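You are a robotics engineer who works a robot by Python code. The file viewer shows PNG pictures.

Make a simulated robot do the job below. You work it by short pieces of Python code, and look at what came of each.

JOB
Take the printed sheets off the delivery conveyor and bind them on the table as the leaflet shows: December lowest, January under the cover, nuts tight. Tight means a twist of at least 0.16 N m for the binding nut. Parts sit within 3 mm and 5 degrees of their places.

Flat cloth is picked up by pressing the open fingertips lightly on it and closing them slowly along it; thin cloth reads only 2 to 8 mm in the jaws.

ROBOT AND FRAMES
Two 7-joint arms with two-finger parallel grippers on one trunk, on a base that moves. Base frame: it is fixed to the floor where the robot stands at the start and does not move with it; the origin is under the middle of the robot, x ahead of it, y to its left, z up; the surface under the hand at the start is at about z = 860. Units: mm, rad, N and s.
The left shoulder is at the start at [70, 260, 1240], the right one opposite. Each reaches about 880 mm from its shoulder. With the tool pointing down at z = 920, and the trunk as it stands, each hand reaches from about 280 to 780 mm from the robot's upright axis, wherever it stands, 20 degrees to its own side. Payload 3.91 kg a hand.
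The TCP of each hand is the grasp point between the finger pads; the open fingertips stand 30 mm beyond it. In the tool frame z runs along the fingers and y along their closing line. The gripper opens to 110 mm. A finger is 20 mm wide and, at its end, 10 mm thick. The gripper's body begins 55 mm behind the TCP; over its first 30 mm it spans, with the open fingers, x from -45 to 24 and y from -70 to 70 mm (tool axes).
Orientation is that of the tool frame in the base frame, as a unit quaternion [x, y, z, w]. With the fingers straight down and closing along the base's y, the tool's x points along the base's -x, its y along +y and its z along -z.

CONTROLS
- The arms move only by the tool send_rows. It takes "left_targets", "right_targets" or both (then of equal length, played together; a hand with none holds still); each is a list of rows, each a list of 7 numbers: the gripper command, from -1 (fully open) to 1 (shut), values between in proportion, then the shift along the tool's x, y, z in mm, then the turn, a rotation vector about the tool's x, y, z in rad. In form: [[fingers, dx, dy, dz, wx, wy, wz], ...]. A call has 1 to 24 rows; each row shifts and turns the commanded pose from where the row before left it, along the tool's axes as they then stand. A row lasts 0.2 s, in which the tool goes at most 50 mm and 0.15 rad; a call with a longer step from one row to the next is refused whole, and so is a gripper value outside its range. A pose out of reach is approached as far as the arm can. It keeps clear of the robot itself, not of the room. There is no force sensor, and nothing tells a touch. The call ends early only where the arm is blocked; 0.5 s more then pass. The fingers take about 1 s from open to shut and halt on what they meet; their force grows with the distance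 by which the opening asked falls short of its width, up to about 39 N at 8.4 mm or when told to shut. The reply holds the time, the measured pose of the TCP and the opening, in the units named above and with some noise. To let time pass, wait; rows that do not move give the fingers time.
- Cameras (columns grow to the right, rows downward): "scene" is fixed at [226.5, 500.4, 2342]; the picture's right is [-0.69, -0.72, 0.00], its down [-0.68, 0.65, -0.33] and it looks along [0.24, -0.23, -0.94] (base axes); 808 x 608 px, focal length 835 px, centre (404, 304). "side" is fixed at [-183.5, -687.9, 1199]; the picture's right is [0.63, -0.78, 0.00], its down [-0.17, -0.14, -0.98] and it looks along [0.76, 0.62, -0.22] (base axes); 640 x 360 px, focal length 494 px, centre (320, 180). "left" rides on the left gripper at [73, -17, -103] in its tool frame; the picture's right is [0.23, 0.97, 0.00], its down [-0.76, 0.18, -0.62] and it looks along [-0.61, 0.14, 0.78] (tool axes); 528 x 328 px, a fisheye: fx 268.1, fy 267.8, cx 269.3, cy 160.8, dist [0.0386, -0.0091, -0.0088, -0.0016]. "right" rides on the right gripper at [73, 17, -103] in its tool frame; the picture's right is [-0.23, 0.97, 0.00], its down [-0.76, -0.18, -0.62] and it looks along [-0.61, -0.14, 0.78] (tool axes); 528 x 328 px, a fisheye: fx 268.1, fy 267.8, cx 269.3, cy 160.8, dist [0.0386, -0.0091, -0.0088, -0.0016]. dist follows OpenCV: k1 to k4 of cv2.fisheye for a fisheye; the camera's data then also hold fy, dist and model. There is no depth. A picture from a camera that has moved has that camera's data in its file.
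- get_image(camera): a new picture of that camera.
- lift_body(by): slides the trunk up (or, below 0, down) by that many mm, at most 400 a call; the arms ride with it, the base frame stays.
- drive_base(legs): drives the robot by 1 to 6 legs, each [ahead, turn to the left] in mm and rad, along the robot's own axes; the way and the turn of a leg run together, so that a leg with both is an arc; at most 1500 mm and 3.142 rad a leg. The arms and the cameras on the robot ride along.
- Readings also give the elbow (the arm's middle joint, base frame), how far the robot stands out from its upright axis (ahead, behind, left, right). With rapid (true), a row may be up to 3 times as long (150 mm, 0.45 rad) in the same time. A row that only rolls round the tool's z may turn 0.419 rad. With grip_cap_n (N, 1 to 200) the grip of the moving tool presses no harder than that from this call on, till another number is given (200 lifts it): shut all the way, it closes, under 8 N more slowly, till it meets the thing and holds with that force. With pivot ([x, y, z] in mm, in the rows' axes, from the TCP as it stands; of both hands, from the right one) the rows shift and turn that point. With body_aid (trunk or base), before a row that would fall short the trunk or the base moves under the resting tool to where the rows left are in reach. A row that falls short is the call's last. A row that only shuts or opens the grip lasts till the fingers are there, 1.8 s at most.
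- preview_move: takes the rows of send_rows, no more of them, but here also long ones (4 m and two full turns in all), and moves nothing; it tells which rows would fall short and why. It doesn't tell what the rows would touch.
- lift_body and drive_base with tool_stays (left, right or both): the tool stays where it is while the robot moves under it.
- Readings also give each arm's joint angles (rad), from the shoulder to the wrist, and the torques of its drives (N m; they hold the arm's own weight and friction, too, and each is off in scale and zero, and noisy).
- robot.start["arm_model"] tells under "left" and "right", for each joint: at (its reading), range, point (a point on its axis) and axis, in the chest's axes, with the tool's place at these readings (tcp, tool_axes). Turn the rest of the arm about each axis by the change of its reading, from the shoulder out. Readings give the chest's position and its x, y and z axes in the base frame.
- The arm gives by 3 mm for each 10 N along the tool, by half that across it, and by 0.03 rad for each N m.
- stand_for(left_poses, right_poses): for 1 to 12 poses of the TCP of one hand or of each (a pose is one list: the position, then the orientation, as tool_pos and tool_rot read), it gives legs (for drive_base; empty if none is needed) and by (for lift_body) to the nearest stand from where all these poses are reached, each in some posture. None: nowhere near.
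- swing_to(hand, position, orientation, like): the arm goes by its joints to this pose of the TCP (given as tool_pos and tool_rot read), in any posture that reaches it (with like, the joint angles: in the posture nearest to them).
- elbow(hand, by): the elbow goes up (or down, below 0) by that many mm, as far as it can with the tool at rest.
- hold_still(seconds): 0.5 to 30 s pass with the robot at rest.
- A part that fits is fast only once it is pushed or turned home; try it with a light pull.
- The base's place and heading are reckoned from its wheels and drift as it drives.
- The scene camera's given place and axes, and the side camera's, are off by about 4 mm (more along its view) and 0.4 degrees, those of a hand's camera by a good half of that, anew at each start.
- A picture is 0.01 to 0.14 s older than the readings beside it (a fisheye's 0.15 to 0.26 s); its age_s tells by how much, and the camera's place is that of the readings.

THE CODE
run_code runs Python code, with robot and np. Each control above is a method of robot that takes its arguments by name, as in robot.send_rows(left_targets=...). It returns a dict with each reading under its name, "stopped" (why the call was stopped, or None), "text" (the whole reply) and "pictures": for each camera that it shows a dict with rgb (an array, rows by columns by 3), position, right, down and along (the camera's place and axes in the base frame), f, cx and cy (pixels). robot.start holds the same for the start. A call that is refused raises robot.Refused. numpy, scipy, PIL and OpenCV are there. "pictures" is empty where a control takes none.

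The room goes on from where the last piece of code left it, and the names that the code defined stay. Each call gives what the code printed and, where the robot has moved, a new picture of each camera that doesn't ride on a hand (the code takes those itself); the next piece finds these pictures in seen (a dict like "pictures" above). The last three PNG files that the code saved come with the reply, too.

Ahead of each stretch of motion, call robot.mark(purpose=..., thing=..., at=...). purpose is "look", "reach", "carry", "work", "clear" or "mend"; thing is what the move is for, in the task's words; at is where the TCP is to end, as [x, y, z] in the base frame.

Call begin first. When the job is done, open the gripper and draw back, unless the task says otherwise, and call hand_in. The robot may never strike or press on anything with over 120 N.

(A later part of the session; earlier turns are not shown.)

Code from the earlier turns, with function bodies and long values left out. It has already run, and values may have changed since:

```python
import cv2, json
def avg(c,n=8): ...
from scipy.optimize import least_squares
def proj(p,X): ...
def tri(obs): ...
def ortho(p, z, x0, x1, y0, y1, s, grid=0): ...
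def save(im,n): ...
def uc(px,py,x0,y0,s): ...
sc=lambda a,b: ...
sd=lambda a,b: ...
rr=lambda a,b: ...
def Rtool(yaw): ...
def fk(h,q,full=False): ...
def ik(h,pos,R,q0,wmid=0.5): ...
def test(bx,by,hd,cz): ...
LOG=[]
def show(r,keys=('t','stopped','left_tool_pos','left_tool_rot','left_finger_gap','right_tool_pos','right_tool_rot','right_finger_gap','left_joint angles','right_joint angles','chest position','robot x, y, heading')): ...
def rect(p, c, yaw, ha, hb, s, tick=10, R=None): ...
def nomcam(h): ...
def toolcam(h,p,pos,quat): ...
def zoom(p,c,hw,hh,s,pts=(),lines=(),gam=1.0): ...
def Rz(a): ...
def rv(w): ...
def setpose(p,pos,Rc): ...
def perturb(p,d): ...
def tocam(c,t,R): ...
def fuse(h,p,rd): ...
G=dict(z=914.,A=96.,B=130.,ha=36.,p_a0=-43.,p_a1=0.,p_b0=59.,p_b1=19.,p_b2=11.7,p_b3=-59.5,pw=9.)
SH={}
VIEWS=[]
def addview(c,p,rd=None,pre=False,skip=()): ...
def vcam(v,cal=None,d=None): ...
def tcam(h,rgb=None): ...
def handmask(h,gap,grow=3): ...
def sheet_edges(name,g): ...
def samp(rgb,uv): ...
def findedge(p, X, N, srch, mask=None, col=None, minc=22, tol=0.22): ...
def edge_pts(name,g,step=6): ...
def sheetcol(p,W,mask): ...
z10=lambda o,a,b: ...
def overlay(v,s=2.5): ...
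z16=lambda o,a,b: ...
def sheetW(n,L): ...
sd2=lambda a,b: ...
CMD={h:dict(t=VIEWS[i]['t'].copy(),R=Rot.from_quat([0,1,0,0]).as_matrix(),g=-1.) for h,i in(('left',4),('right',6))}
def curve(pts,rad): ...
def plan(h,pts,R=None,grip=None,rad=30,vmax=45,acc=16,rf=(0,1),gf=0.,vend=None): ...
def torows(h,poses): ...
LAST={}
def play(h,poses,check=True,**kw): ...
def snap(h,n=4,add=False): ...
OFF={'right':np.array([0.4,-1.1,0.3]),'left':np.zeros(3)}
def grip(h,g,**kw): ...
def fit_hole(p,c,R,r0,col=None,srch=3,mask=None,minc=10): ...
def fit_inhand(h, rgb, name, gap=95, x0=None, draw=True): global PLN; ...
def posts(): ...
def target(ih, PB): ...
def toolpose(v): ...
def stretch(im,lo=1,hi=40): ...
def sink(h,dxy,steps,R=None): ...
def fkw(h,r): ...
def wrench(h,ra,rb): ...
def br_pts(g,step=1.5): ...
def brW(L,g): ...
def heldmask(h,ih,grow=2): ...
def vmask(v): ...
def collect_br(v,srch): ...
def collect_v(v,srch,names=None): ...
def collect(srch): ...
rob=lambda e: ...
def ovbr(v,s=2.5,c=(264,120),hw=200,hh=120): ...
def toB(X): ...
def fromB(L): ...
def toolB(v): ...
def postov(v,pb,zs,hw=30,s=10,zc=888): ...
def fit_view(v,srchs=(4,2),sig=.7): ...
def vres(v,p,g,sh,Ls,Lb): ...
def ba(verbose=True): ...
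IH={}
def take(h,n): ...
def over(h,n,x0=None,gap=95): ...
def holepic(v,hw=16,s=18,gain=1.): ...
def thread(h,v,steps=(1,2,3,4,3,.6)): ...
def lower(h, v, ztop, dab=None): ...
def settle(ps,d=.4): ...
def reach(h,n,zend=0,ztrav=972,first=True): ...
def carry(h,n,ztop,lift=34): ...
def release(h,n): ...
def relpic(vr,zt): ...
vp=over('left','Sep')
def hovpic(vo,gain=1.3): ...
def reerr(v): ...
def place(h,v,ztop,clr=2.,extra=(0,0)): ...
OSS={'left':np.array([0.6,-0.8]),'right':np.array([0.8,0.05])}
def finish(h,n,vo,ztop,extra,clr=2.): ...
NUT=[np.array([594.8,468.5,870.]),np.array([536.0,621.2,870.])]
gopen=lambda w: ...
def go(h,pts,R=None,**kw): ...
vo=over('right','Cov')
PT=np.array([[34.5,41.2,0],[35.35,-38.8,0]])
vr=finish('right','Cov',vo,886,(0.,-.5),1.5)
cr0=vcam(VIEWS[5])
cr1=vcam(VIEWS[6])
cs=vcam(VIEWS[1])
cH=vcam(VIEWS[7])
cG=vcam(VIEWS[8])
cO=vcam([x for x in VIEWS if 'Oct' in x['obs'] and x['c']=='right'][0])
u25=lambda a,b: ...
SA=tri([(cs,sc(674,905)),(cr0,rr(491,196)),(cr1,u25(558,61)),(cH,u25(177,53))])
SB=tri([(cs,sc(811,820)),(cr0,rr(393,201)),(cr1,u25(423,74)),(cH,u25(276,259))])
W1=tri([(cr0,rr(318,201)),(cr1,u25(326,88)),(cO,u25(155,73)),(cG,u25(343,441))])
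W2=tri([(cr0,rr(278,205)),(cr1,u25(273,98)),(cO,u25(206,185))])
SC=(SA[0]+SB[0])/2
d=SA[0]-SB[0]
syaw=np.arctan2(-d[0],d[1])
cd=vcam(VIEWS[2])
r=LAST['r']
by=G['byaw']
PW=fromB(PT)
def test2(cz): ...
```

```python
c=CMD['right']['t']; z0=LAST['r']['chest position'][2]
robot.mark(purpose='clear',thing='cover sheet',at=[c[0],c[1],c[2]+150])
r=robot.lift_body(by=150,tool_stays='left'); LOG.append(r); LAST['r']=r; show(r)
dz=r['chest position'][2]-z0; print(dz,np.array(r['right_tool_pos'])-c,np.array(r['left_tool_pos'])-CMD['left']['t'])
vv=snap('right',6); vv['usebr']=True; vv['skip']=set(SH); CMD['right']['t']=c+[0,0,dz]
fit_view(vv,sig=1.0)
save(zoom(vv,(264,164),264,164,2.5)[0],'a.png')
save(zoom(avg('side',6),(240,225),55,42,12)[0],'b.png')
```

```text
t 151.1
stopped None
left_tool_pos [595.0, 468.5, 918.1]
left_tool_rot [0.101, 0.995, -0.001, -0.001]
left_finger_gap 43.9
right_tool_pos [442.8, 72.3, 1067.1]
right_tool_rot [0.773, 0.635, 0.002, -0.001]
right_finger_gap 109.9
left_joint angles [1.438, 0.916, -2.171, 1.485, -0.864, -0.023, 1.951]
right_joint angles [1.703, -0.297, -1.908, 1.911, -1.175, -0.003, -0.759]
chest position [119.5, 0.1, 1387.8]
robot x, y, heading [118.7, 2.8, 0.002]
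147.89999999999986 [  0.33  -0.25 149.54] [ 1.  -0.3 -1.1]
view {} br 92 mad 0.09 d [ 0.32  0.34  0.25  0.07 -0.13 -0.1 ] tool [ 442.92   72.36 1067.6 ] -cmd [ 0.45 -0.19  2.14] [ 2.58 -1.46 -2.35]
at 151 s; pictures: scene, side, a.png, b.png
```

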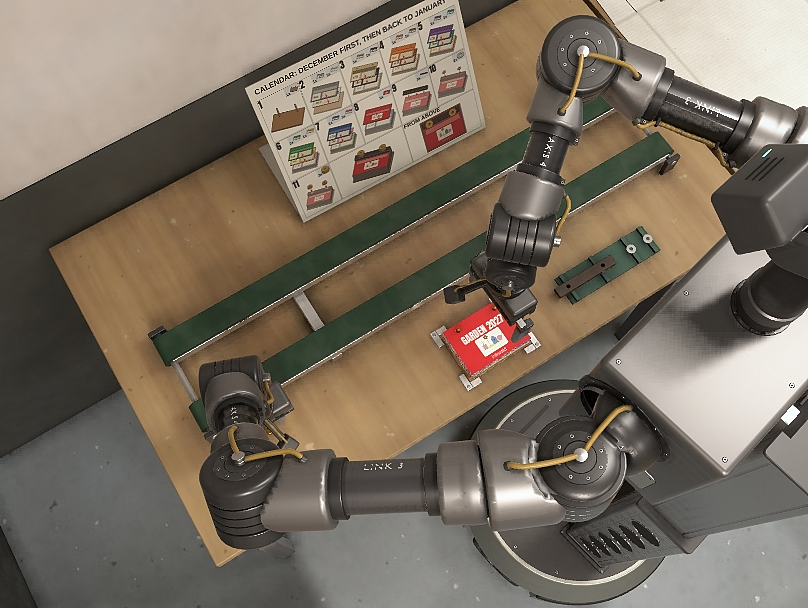

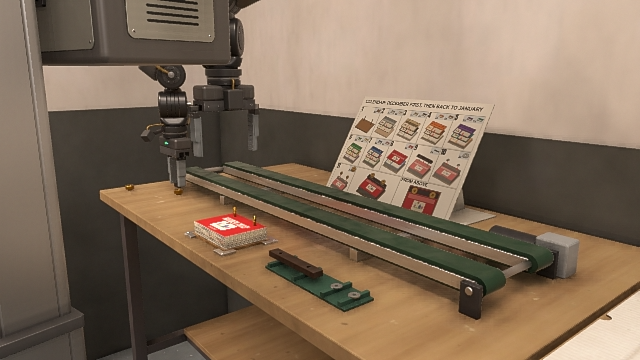

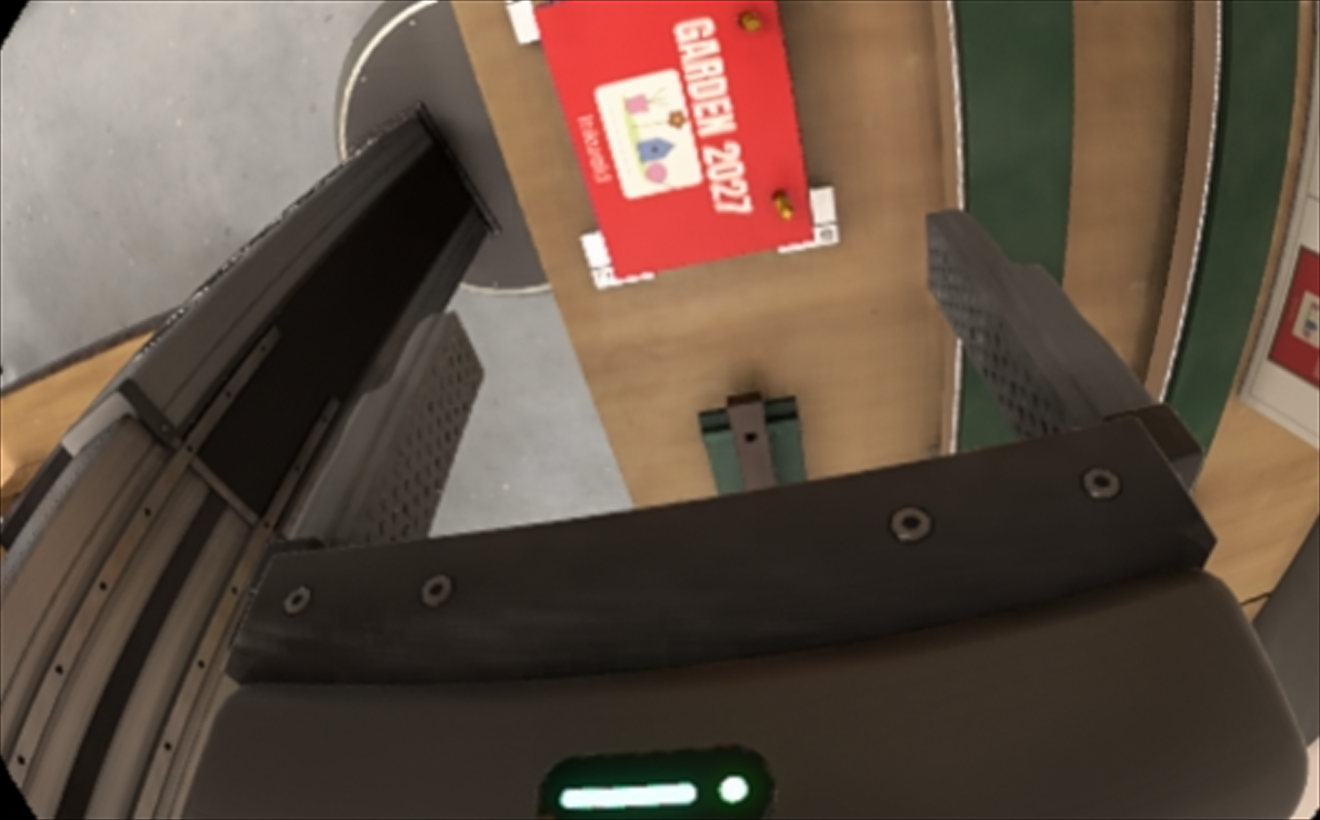

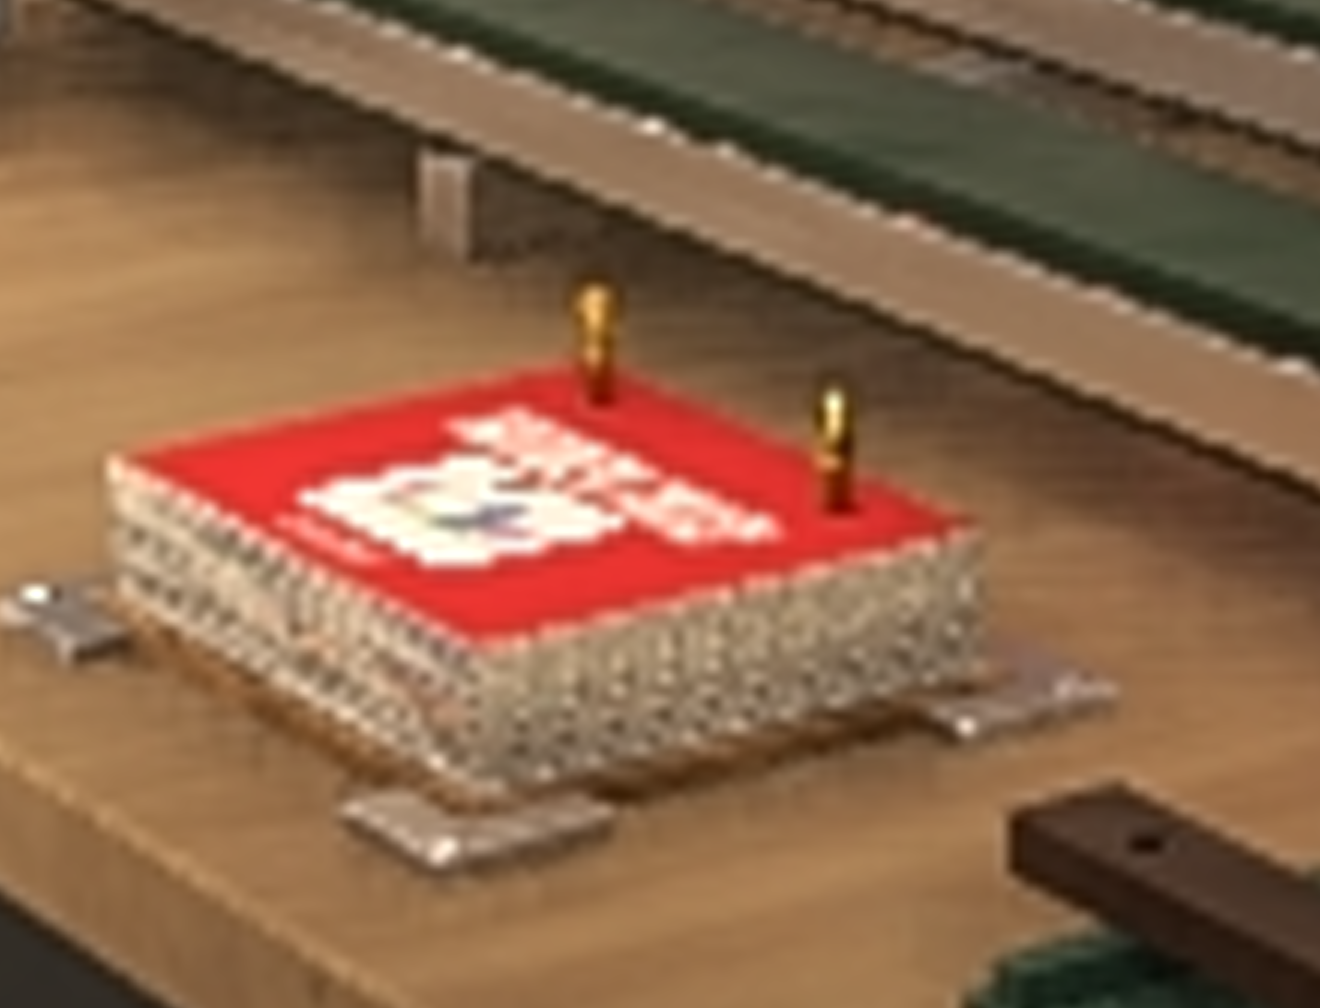

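```python
CMD['right']['t']=c+[0,0,149.7]
OFF['right']=np.array([0.6,-.3,0]); end=np.r_[SC[:2],878.4+30+8]-OFF['right']
robot.mark(purpose='reach',thing='binding strip',at=[SC[0],SC[1],901])
go('right',[np.r_[end[:2],975],end],Rtool(syaw),rad=45,grip=gopen(40),grip_cap_n=200,settle=True)
def fit_strip(h,rgb,x0,gap,draw=True):
    p=tcam(h,rgb); mask=handmask(h,gap,2); R0=np.array([[0,1,0],[1,0,0],[0,0,-1.]]); x=np.array(x0,float); pr=x.copy()
    an=np.linspace(0,2*np.pi,28,endpoint=False); C=np.stack([np.cos(an),np.sin(an),0*an],1)
    bs=np.arange(-62,62.1,2); as_=np.arange(-8,8.1,1.5)
    L=np.r_[[[10,b,0] for b in bs],[[-10,b,0] for b in bs],[[a,65,0] for a in as_],[[a,-65,0] for a in as_],C*3.65+[0,40,0],C*3.65+[0,-40,0]]
    N=np.r_[[[-1,0,0]]*len(bs),[[1,0,0]]*len(bs),[[0,-1,0]]*len(as_),[[0,1,0]]*len(as_),C,C]; I=np.r_[[0]*len(bs),[1]*len(bs),[2]*len(as_),[3]*len(as_),[20]*28,[21]*28]
    for sr in(5,3,1.5):
        R=rv(x[3:])@R0; W=lambda L:L@R.T+x[:3]
        col=np.median(samp(rgb,proj(p,W(np.array([[0,b,0] for b in(-28,-20,0,20,28,50)],float)))),0)
        uv,ok,nn=findedge(p,W(L),N@R.T,sr,mask,col,minc=14,tol=.25)
        def f(y):
            e=((proj(p,L[ok]@(rv(y[3:])@R0).T+y[:3])-uv[ok])*nn[ok]).sum(1)
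            return np.r_[np.sign(e)*np.sqrt(np.log1p((e/.4)**2)),(y-pr)/[5,2,2,.005,.02,.02]]
        x=least_squares(f,x,x_scale='jac').x
    R=rv(x[3:])@R0; e=((proj(p,L@R.T+x[:3])-uv)*nn).sum(1)
    print('strip',x[:3].round(2),(x[3:]*1e3).round(1),'n',ok.sum(),'edge',{int(j):round(float(np.median(e[ok&(I==j)])),2) for j in set(I[ok])})
    LAST['im']=zoom(p,(264,120),150,120,4,uv[ok],[proj(p,L[I==j]@R.T+x[:3]) for j in set(I)])[0]
    return dict(x=x,R=R,t=x[:3],H=np.array([[0,40,0],[0,-40,0]])@R.T+x[:3],half=(10.5,65.5))
v=snap('right',6); st=fit_strip('right',v['rgb'],[0,0,38,0,0,0],LAST['r']['right_finger_gap']); save(LAST['im'],'a.png')
```

```text
right 11 rows t 153.6 stopped None cmd [ 396.  -149.4  916.4] err [ 1.6 -0.8  1.1] [0.  0.  1.3] gap 40.2 chest z 1388.5 q [1.299, 0.216, -2.225, 2.206, -1.119, -0.627, -1.004]
strip [ 1.32 -0.02 37.78] [0.1 9.5 7. ] n 189 edge {0: -0.25, 1: -0.01, 3: 0.14, 20: -0.33, 21: -0.07}
at 154 s; pictures: scene, side, a.png
```

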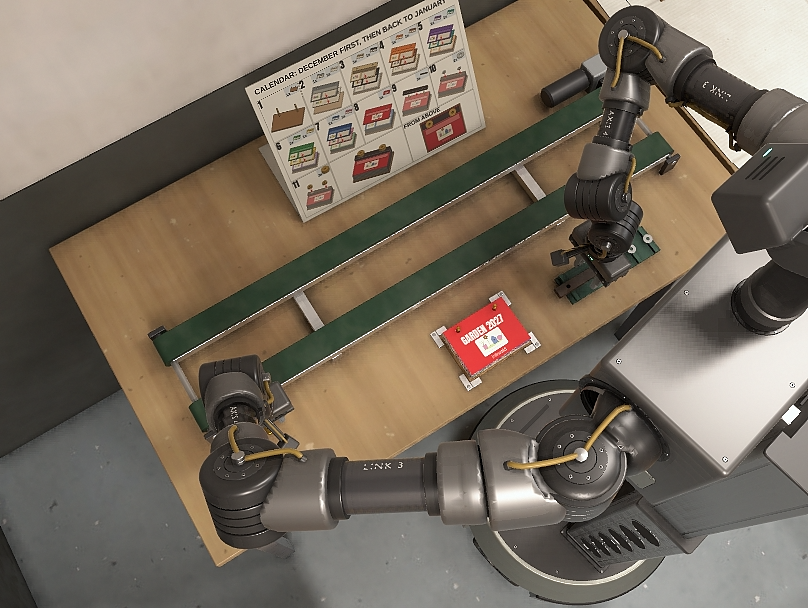

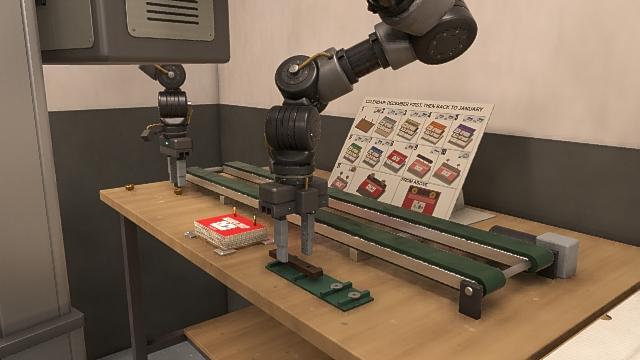

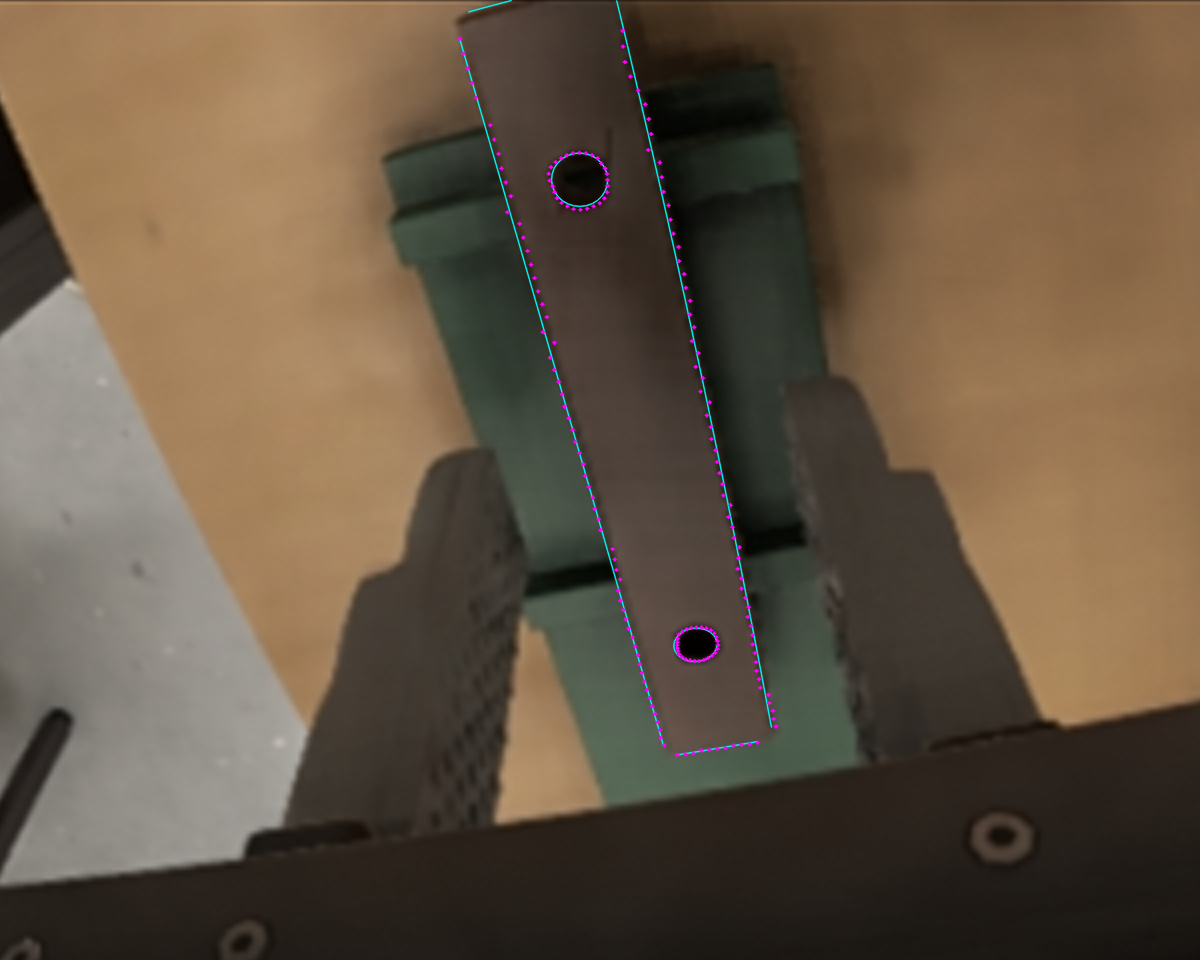

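```python
def boxmask(p,pts_w,grow=1):
    m=np.zeros(p['rgb'].shape[:2],np.uint8); P=np.asarray(pts_w,float)
    D=np.concatenate([np.linspace(a,b,8) for i,a in enumerate(P) for b in P[i+1:]])
    cv2.fillConvexPoly(m,cv2.convexHull(np.round(proj(p,D)).astype(np.int32)),1)
    return cv2.dilate(m,np.ones((2*grow+1,2*grow+1),np.uint8))>0
STACK=[fromB([[a,b+.6,z] for a in(-48.6,48.6) for b in(-65.8,65.8) for z in(863,888)])]
def vmask(v):
    if 'gap' not in v: return None
    m=handmask(v['c'],v['gap'],2)
    if 'held' in v:
        if len(v['held']): m=m|boxmask(tcam(v['c'],v['rgb']),v['held'])
        for S_ in STACK: m=m|boxmask(vcam(v),S_)
        return m
    return m|heldmask(v['c'],v['ih'],1) if 'ih' in v else m
def over_strip(x0,gap):
    h='right'; v=snap(h,6); st=fit_strip(h,v['rgb'],x0,gap); v['ih']=st; v['usebr']=True; v['skip']=set(SH)
    v['held']=np.array([[a,b,z] for a in(-10.3,10.3) for b in(-65,65) for z in(0,-10)])@st['R'].T+st['t']
    t,R=fit_view(v,sig=1.0); HB=toB(st['H']@R.T+t); reerr(v); v['zh']=HB[:,2].mean()
    print('holes',HB.ravel(),'err a,b',v['err'],'yaw mrad',round(v['yerr']*1e3,1),'tilt',toolB(v)[1]); return v
h='right'; robot.mark(purpose='reach',thing='binding strip',at=[SC[0],SC[1],901])
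play(h,plan(h,[CMD[h]['t']+CMD[h]['R']@[.9,0,15.3]],Rz(-.005)@CMD[h]['R']))
r=grip(h,1,grip_cap_n=20); v=snap(h,6); st=fit_strip(h,v['rgb'],[0,0,22.3,0,0,0],20); IH[h]=st
assert 17<r['right_finger_gap']<21.5
PT=np.array([[34.7,40.9,0],[35.5,-39.1,0]])
xy,Rg=target(st,fromB(PT)); c=CMD[h]['t']; end=np.r_[xy,923.5+st['t'][2]]-[.6,.4,0]
robot.mark(purpose='carry',thing='binding strip',at=[xy[0],xy[1],897.5+st['t'][2]])
go(h,[np.r_[c[:2],966],np.r_[end[:2],966],end],Rg,rad=[30,16],rf=(.1,.9),settle=True)
vo=over_strip(st['x'],20); save(LAST['im'],'a.png'); hovpic(vo,2.)
```

```text
right 2 rows t 154.4 stopped None cmd [ 396.1 -148.5  901.1] err [ 1.7 -1.3  2.6] [-1.3  1.6  6.3] gap 40.2 chest z 1388.5 q [1.262, 0.227, -2.231, 2.161, -1.094, -0.642, -1.059]
right 1 rows t 155.8 stopped None cmd [ 396.1 -148.5  901.1] err [ 0.9 -0.1  0.3] [-1.3  1.6  6.3] gap 19.3 chest z 1388.5 q [1.262, 0.223, -2.229, 2.157, -1.096, -0.642, -1.059]
strip [ 0.71  0.18 19.35] [ 1.4 36.9 10.5] n 128 edge {0: 0.19, 1: 0.09, 2: -0.94, 20: -0.23, 21: -0.05}
right 12 rows t 158.5 stopped None cmd [475.9  63.7 942.8] err [ 0.6 -0.5  2.4] [-0.3 -2.8 -3.8] gap 19.3 chest z 1387.9 q [1.386, -0.25, -2.039, 1.613, -1.157, -0.197, -1.089]
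strip [-0.14 -0.07 21.51] [0.5 9.8 5.1] n 126 edge {0: -0.06, 1: -0.06, 2: 0.2, 20: -0.53, 21: -0.1}
view {} br 44 mad 0.09 d [ 0.76  0.65 -0.85 -0.02 -0.16  0.03] tool [476.9   64.22 944.25] -cmd [0.98 0.57 1.4 ] [ 0.65 -2.29 -1.87]
holes [ 34.7   40.3  923.17  35.79 -39.69 922.3 ] err a,b [ 0.14 -0.59] yaw mrad 3.5 tilt [ 1.08 -2.12 18.68]
at 159 s; pictures: scene, side, a.png, b.png
```

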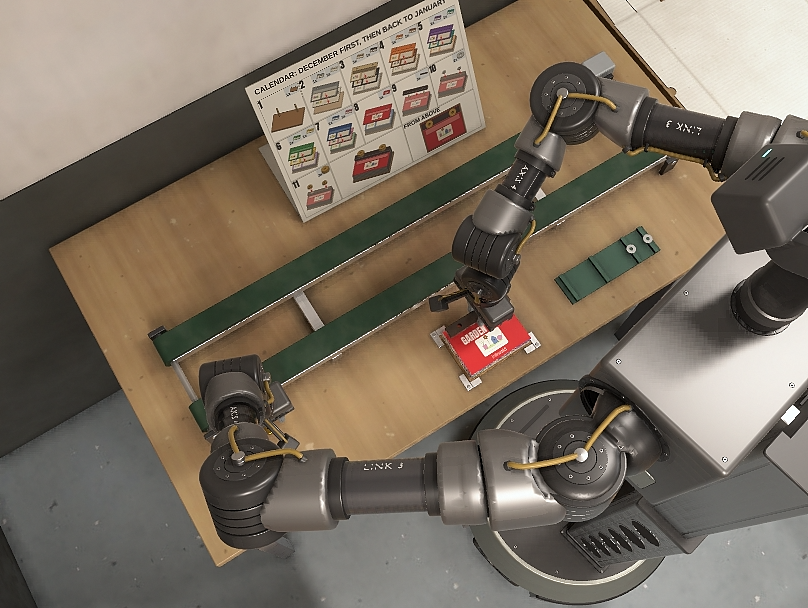

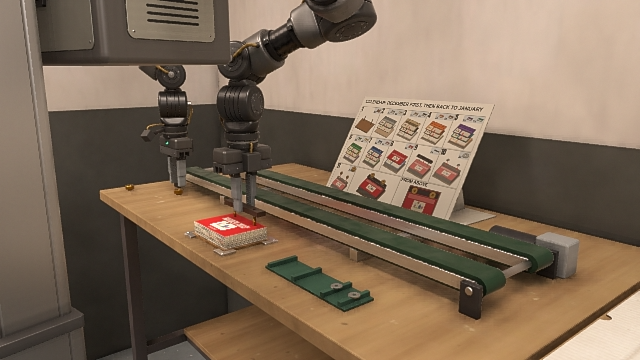

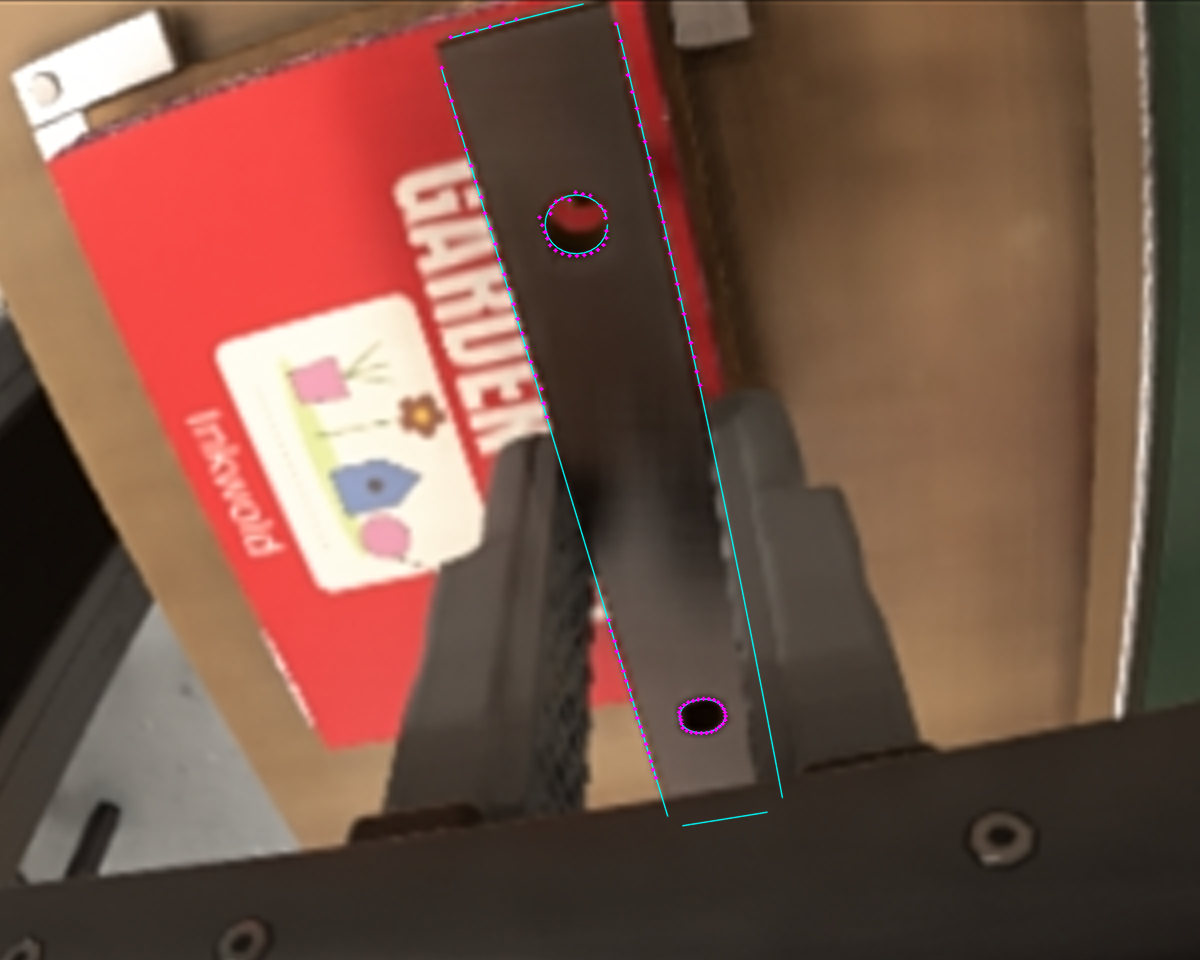

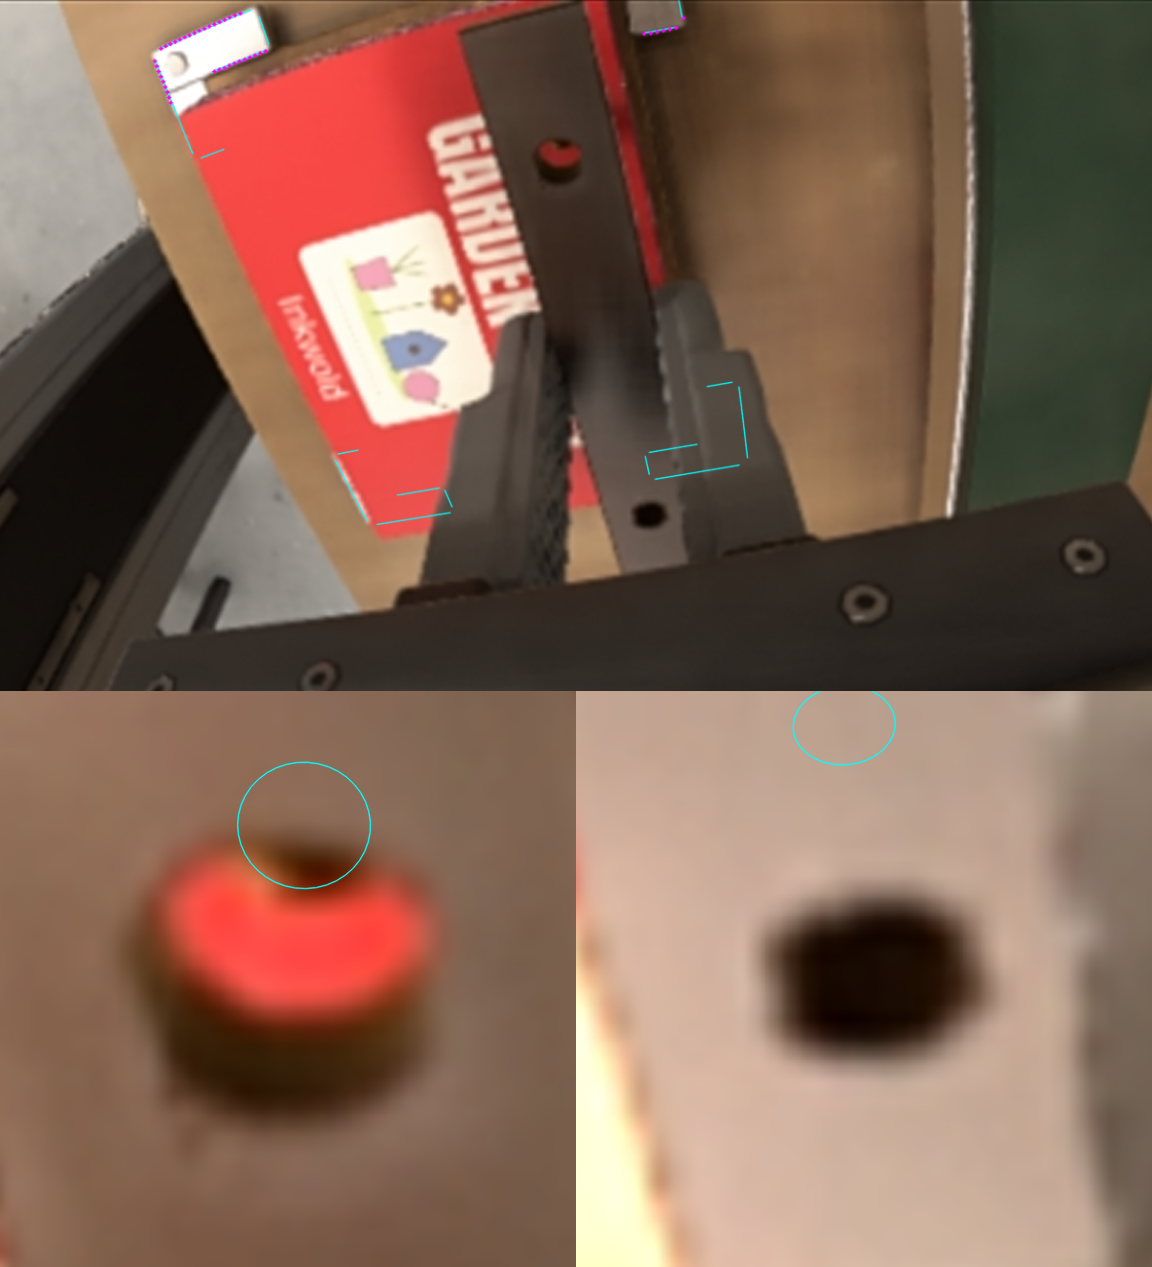

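```python
h='right'; Rn=Rz(-vo['yerr'])@CMD[h]['R']; d=Rz(G['byaw'])@[-.1,.3,0]
fr=LAST['r']
play(h,sink(h,d[:2],[1.5,3,4,6,6,3.4,.6],Rn),check=False); print('load',wrench(h,LAST['r'],fr)[:3])
vp=over_strip(vo['ih']['x'],20); save(ovbr(vp,3.5),'a.png')
save(zoom(avg('side',6),(240,218),45,35,14)[0],'b.png')
```

```text
right 7 rows t 160.3 stopped None cmd [475.9  64.  918.3] err [ 0.1 -0.7  9. ] [-1.8 -4.1 -0.2] gap 19.3 chest z 1387.2 q [1.347, -0.255, -2.068, 1.567, -1.131, -0.22, -1.124]
Traceback (most recent call last):
  File "code51", line 4, in <module>
    play(h,sink(h,d[:2],[1.5,3,4,6,6,3.4,.6],Rn),check=False); print('load',wrench(h,LAST['r'],fr)[:3])
    ~~~~^^^^^^^^^^^^^^^^^^^^^^^^^^^^^^^^^^^^^^^^^^^^^^^^^^^^^
  File "code12", line 48, in play
    if r['stopped'] or np.linalg.norm(e)>5: raise RuntimeError(r['text'])
                                            ^^^^^^^^^^^^^^^^^^^^^^^^^^^^^
RuntimeError: t: 160.3
left_tool_pos: [594.4, 467.9, 918.8]
left_tool_rot: [0.102, 0.995, -0.001, -0.001]
left_finger_gap: 43.9
left_joint angles: [1.438, 0.916, -2.171, 1.485, -0.864, -0.024, 1.953]
left_joint torques: [18.87, 3.02, 5.18, -0.03, -0.03, -0.01, 0.02]
left_elbow: [436.0, 545.3, 1340.4]
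right_tool_pos: [476.0, 63.3, 927.3]
right_tool_rot: [0.771, 0.637, 0.001, 0.002]
right_finger_gap: 19.3
right_joint angles: [1.347, -0.255, -2.068, 1.567, -1.131, -0.22, -1.124]
right_joint torques: [10.27, -0.57, 2.28, 1.65, 0.08, 0.21, 0.02]
right_elbow: [537.1, -137.8, 1295.0]
right joints allow a turn about the tool's z of: [4.189, -1.92]
trunk travel left (down, up): [-900.0, 40.0]
robot x, y, heading: [118.7, 2.8, 0.002]
stands out: [532.0, 284.0, 623.0, 329.0]
chest position: [119.1, 0.0, 1387.2]
chest axes: [[1.0, 0.0014, 0.0008], [-0.0014, 1.0, 0.0], [-0.0008, 0.0, 1.0]]
at 160 s; pictures: scene, side
```

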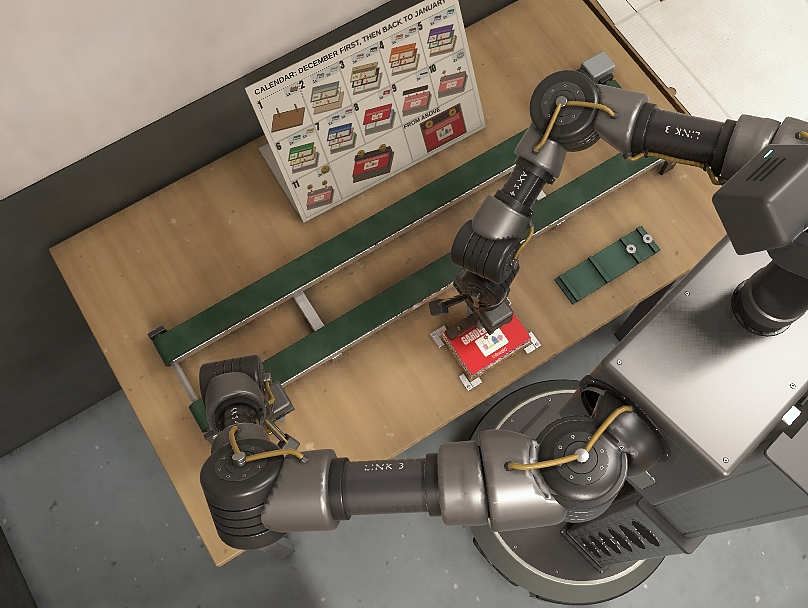

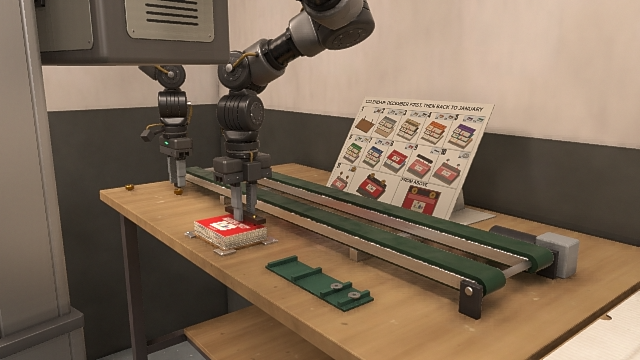

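```python
print('load',wrench(h,LAST['r'],fr))
vp=over_strip(vo['ih']['x'],20); save(LAST['im'],'a.png'); save(holepic(vp,gain=1.8),'c.png')
save(zoom(avg('side',6),(240,218),45,35,14)[0],'b.png')
```

```text
load [ 2.1  -0.86 20.69 -0.05  0.1  -0.03]
strip [ 0.05  0.08 18.27] [ 1.  46.1 13.5] n 112 edge {0: 0.34, 1: 0.02, 2: -0.08, 20: -0.39, 21: 0.62}
view {} br 47 mad 0.16 d [-0.02  0.24 -0.93 -0.09 -0.06  0.15] tool [475.82  63.68 925.25] -cmd [-0.06 -0.28  6.9 ] [ 1.37 -4.86  2.2 ]
holes [ 34.25  39.72 908.91  34.72 -40.18 905.04] err a,b [-0.61 -1.13] yaw mrad -4.2 tilt [ 2.3  -4.49 19.2 ]
at 160 s; pictures: a.png, c.png, b.png
```

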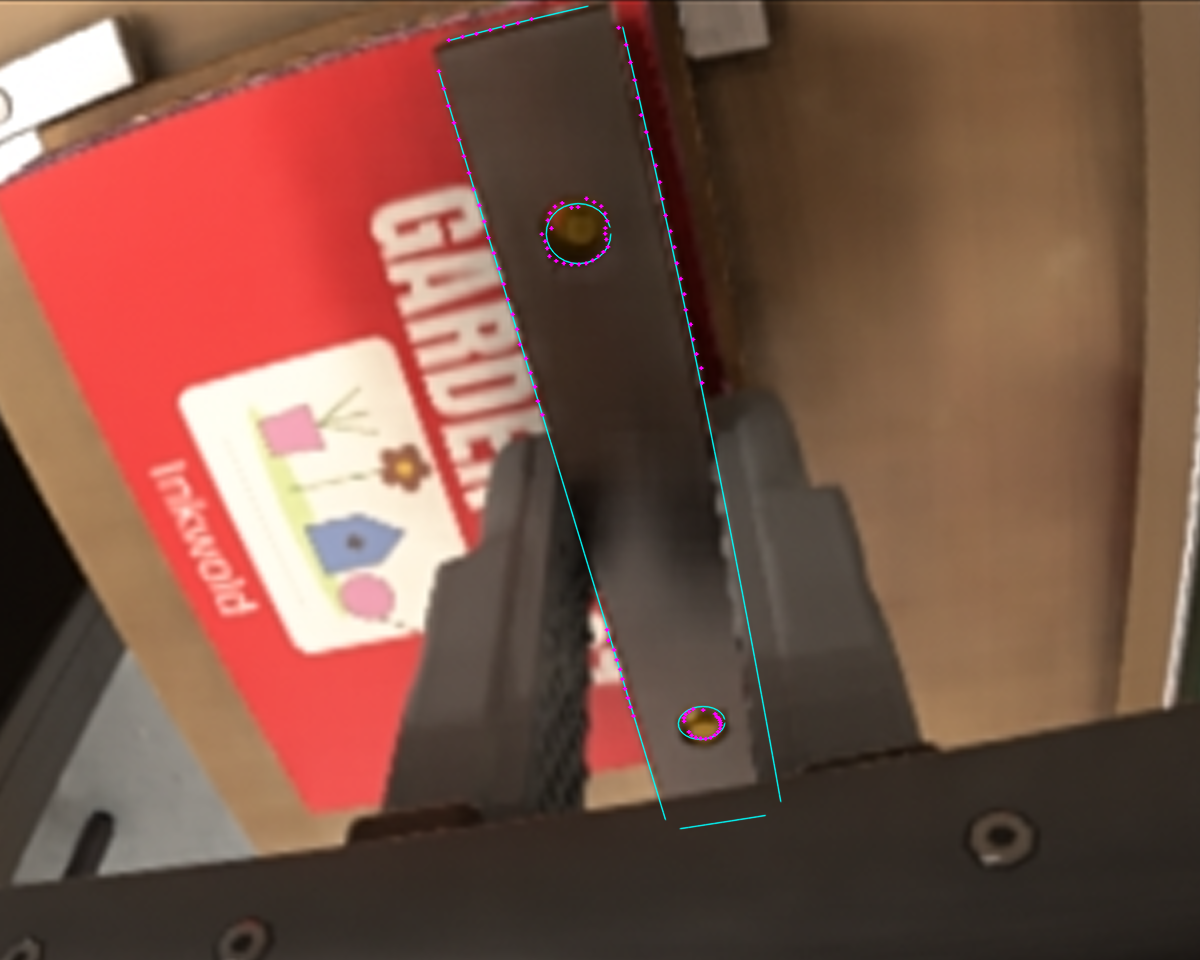

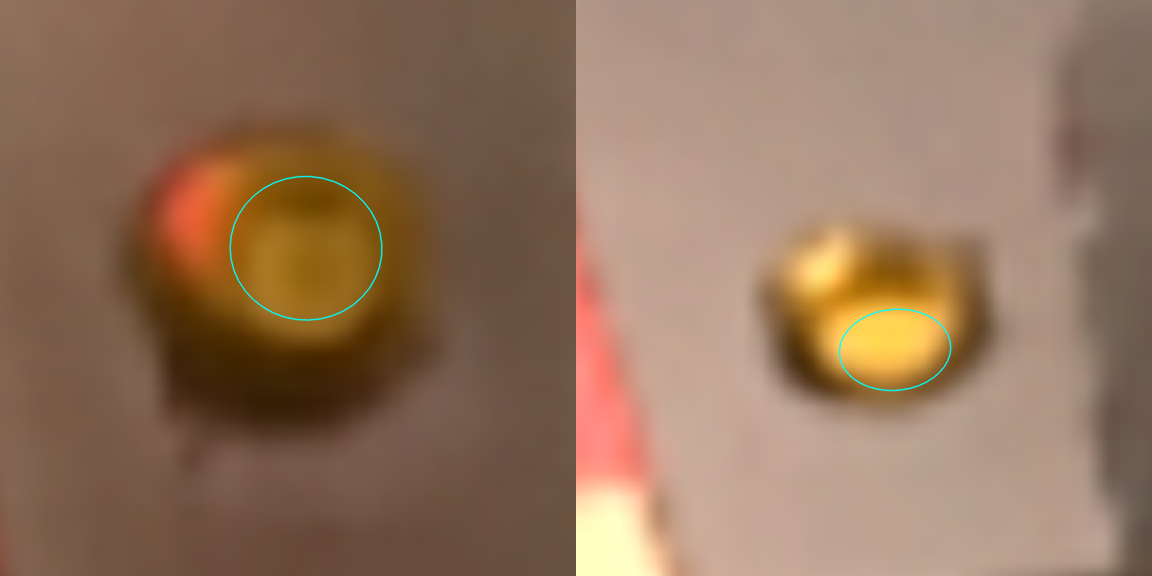

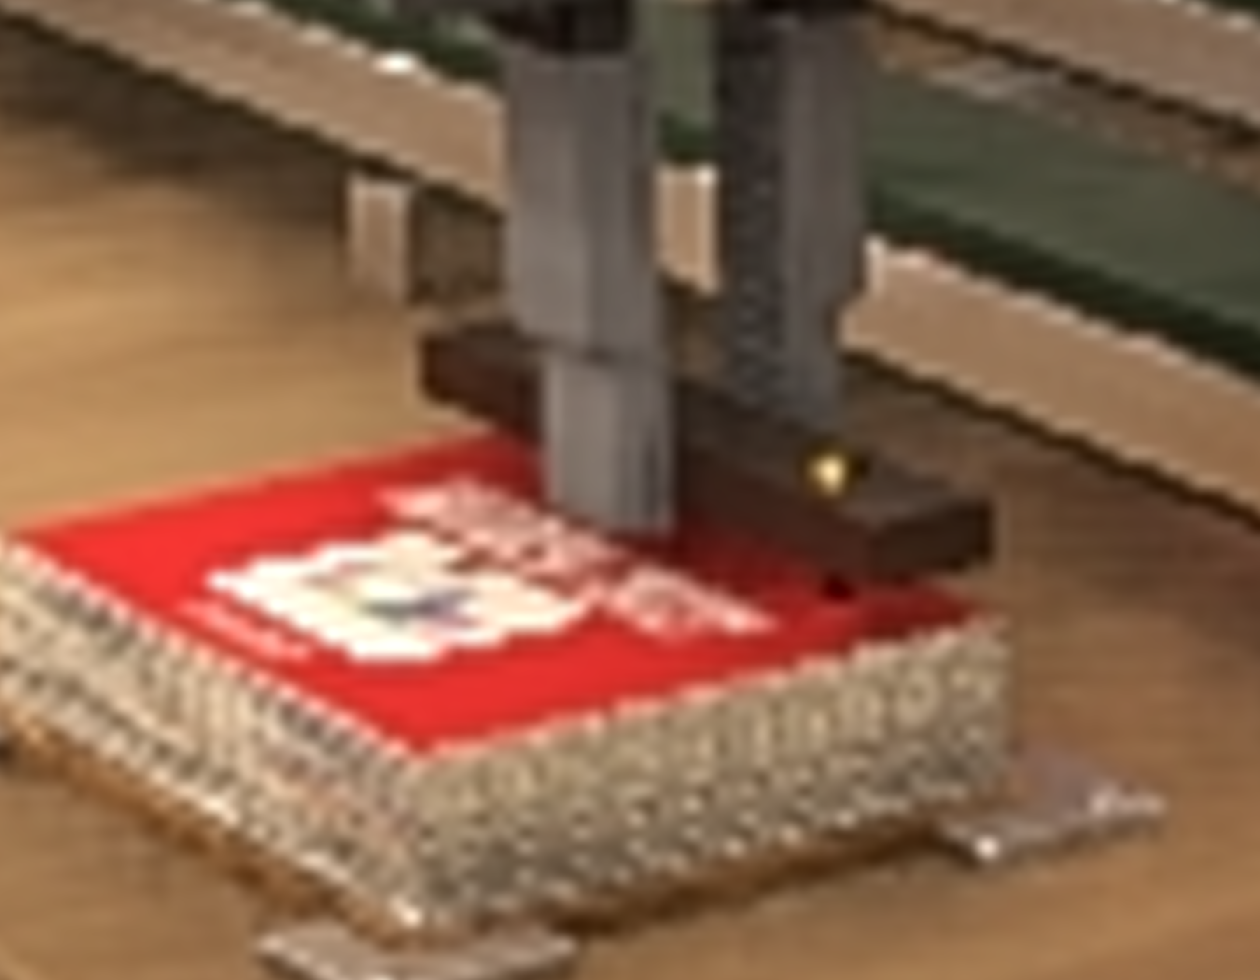

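```python
robot.mark(purpose='mend',thing='binding strip',at=[476.5,64.8,918.5])
d=Rz(G['byaw'])@[.6,1.1,0]; c=CMD[h]; t0_=c['t']+d
ps=[(t0_+[0,0,z],c['R'],1) for z in(5,5,2.5,.3,0)]
try: play(h,ps,check=False)
except RuntimeError as e: print('still held')
print('load',wrench(h,LAST['r'],fr))
vp=over_strip([0,0,19.5,0,.02,0],20); save(LAST['im'],'a.png'); save(holepic(vp,gain=1.8),'c.png')
save(zoom(avg('side',6),(240,218),45,35,14)[0],'b.png')
```

```text
right 5 rows t 161.6 stopped None cmd [476.7  64.9 918.3] err [-0.  -1.4  3.4] [ 4.1 -1.8  2.6] gap 18.9 chest z 1388.2 q [1.34, -0.257, -2.072, 1.555, -1.124, -0.22, -1.134]
load [ 0.68 -4.08 11.16  0.41  0.11 -0.11]
strip [ 0.68  0.47 15.73] [ 0.6 88.   6.4] n 104 edge {0: 0.06, 1: 0.04, 2: 0.11, 20: 0.06, 21: 0.06}
view {} br 48 mad 0.12 d [-0.52  1.13 -0.28  0.06  0.03 -0.11] tool [476.25  65.26 921.05] -cmd [-0.45  0.34  2.7 ] [ 3.54 -3.32  3.28]
holes [ 34.35  41.89 909.01  35.47 -37.77 901.65] err a,b [-0.19  1.16] yaw mrad 4.1 tilt [ 4.12 -2.56 20.28]
at 162 s; pictures: scene, side, a.png, c.png, b.png
```

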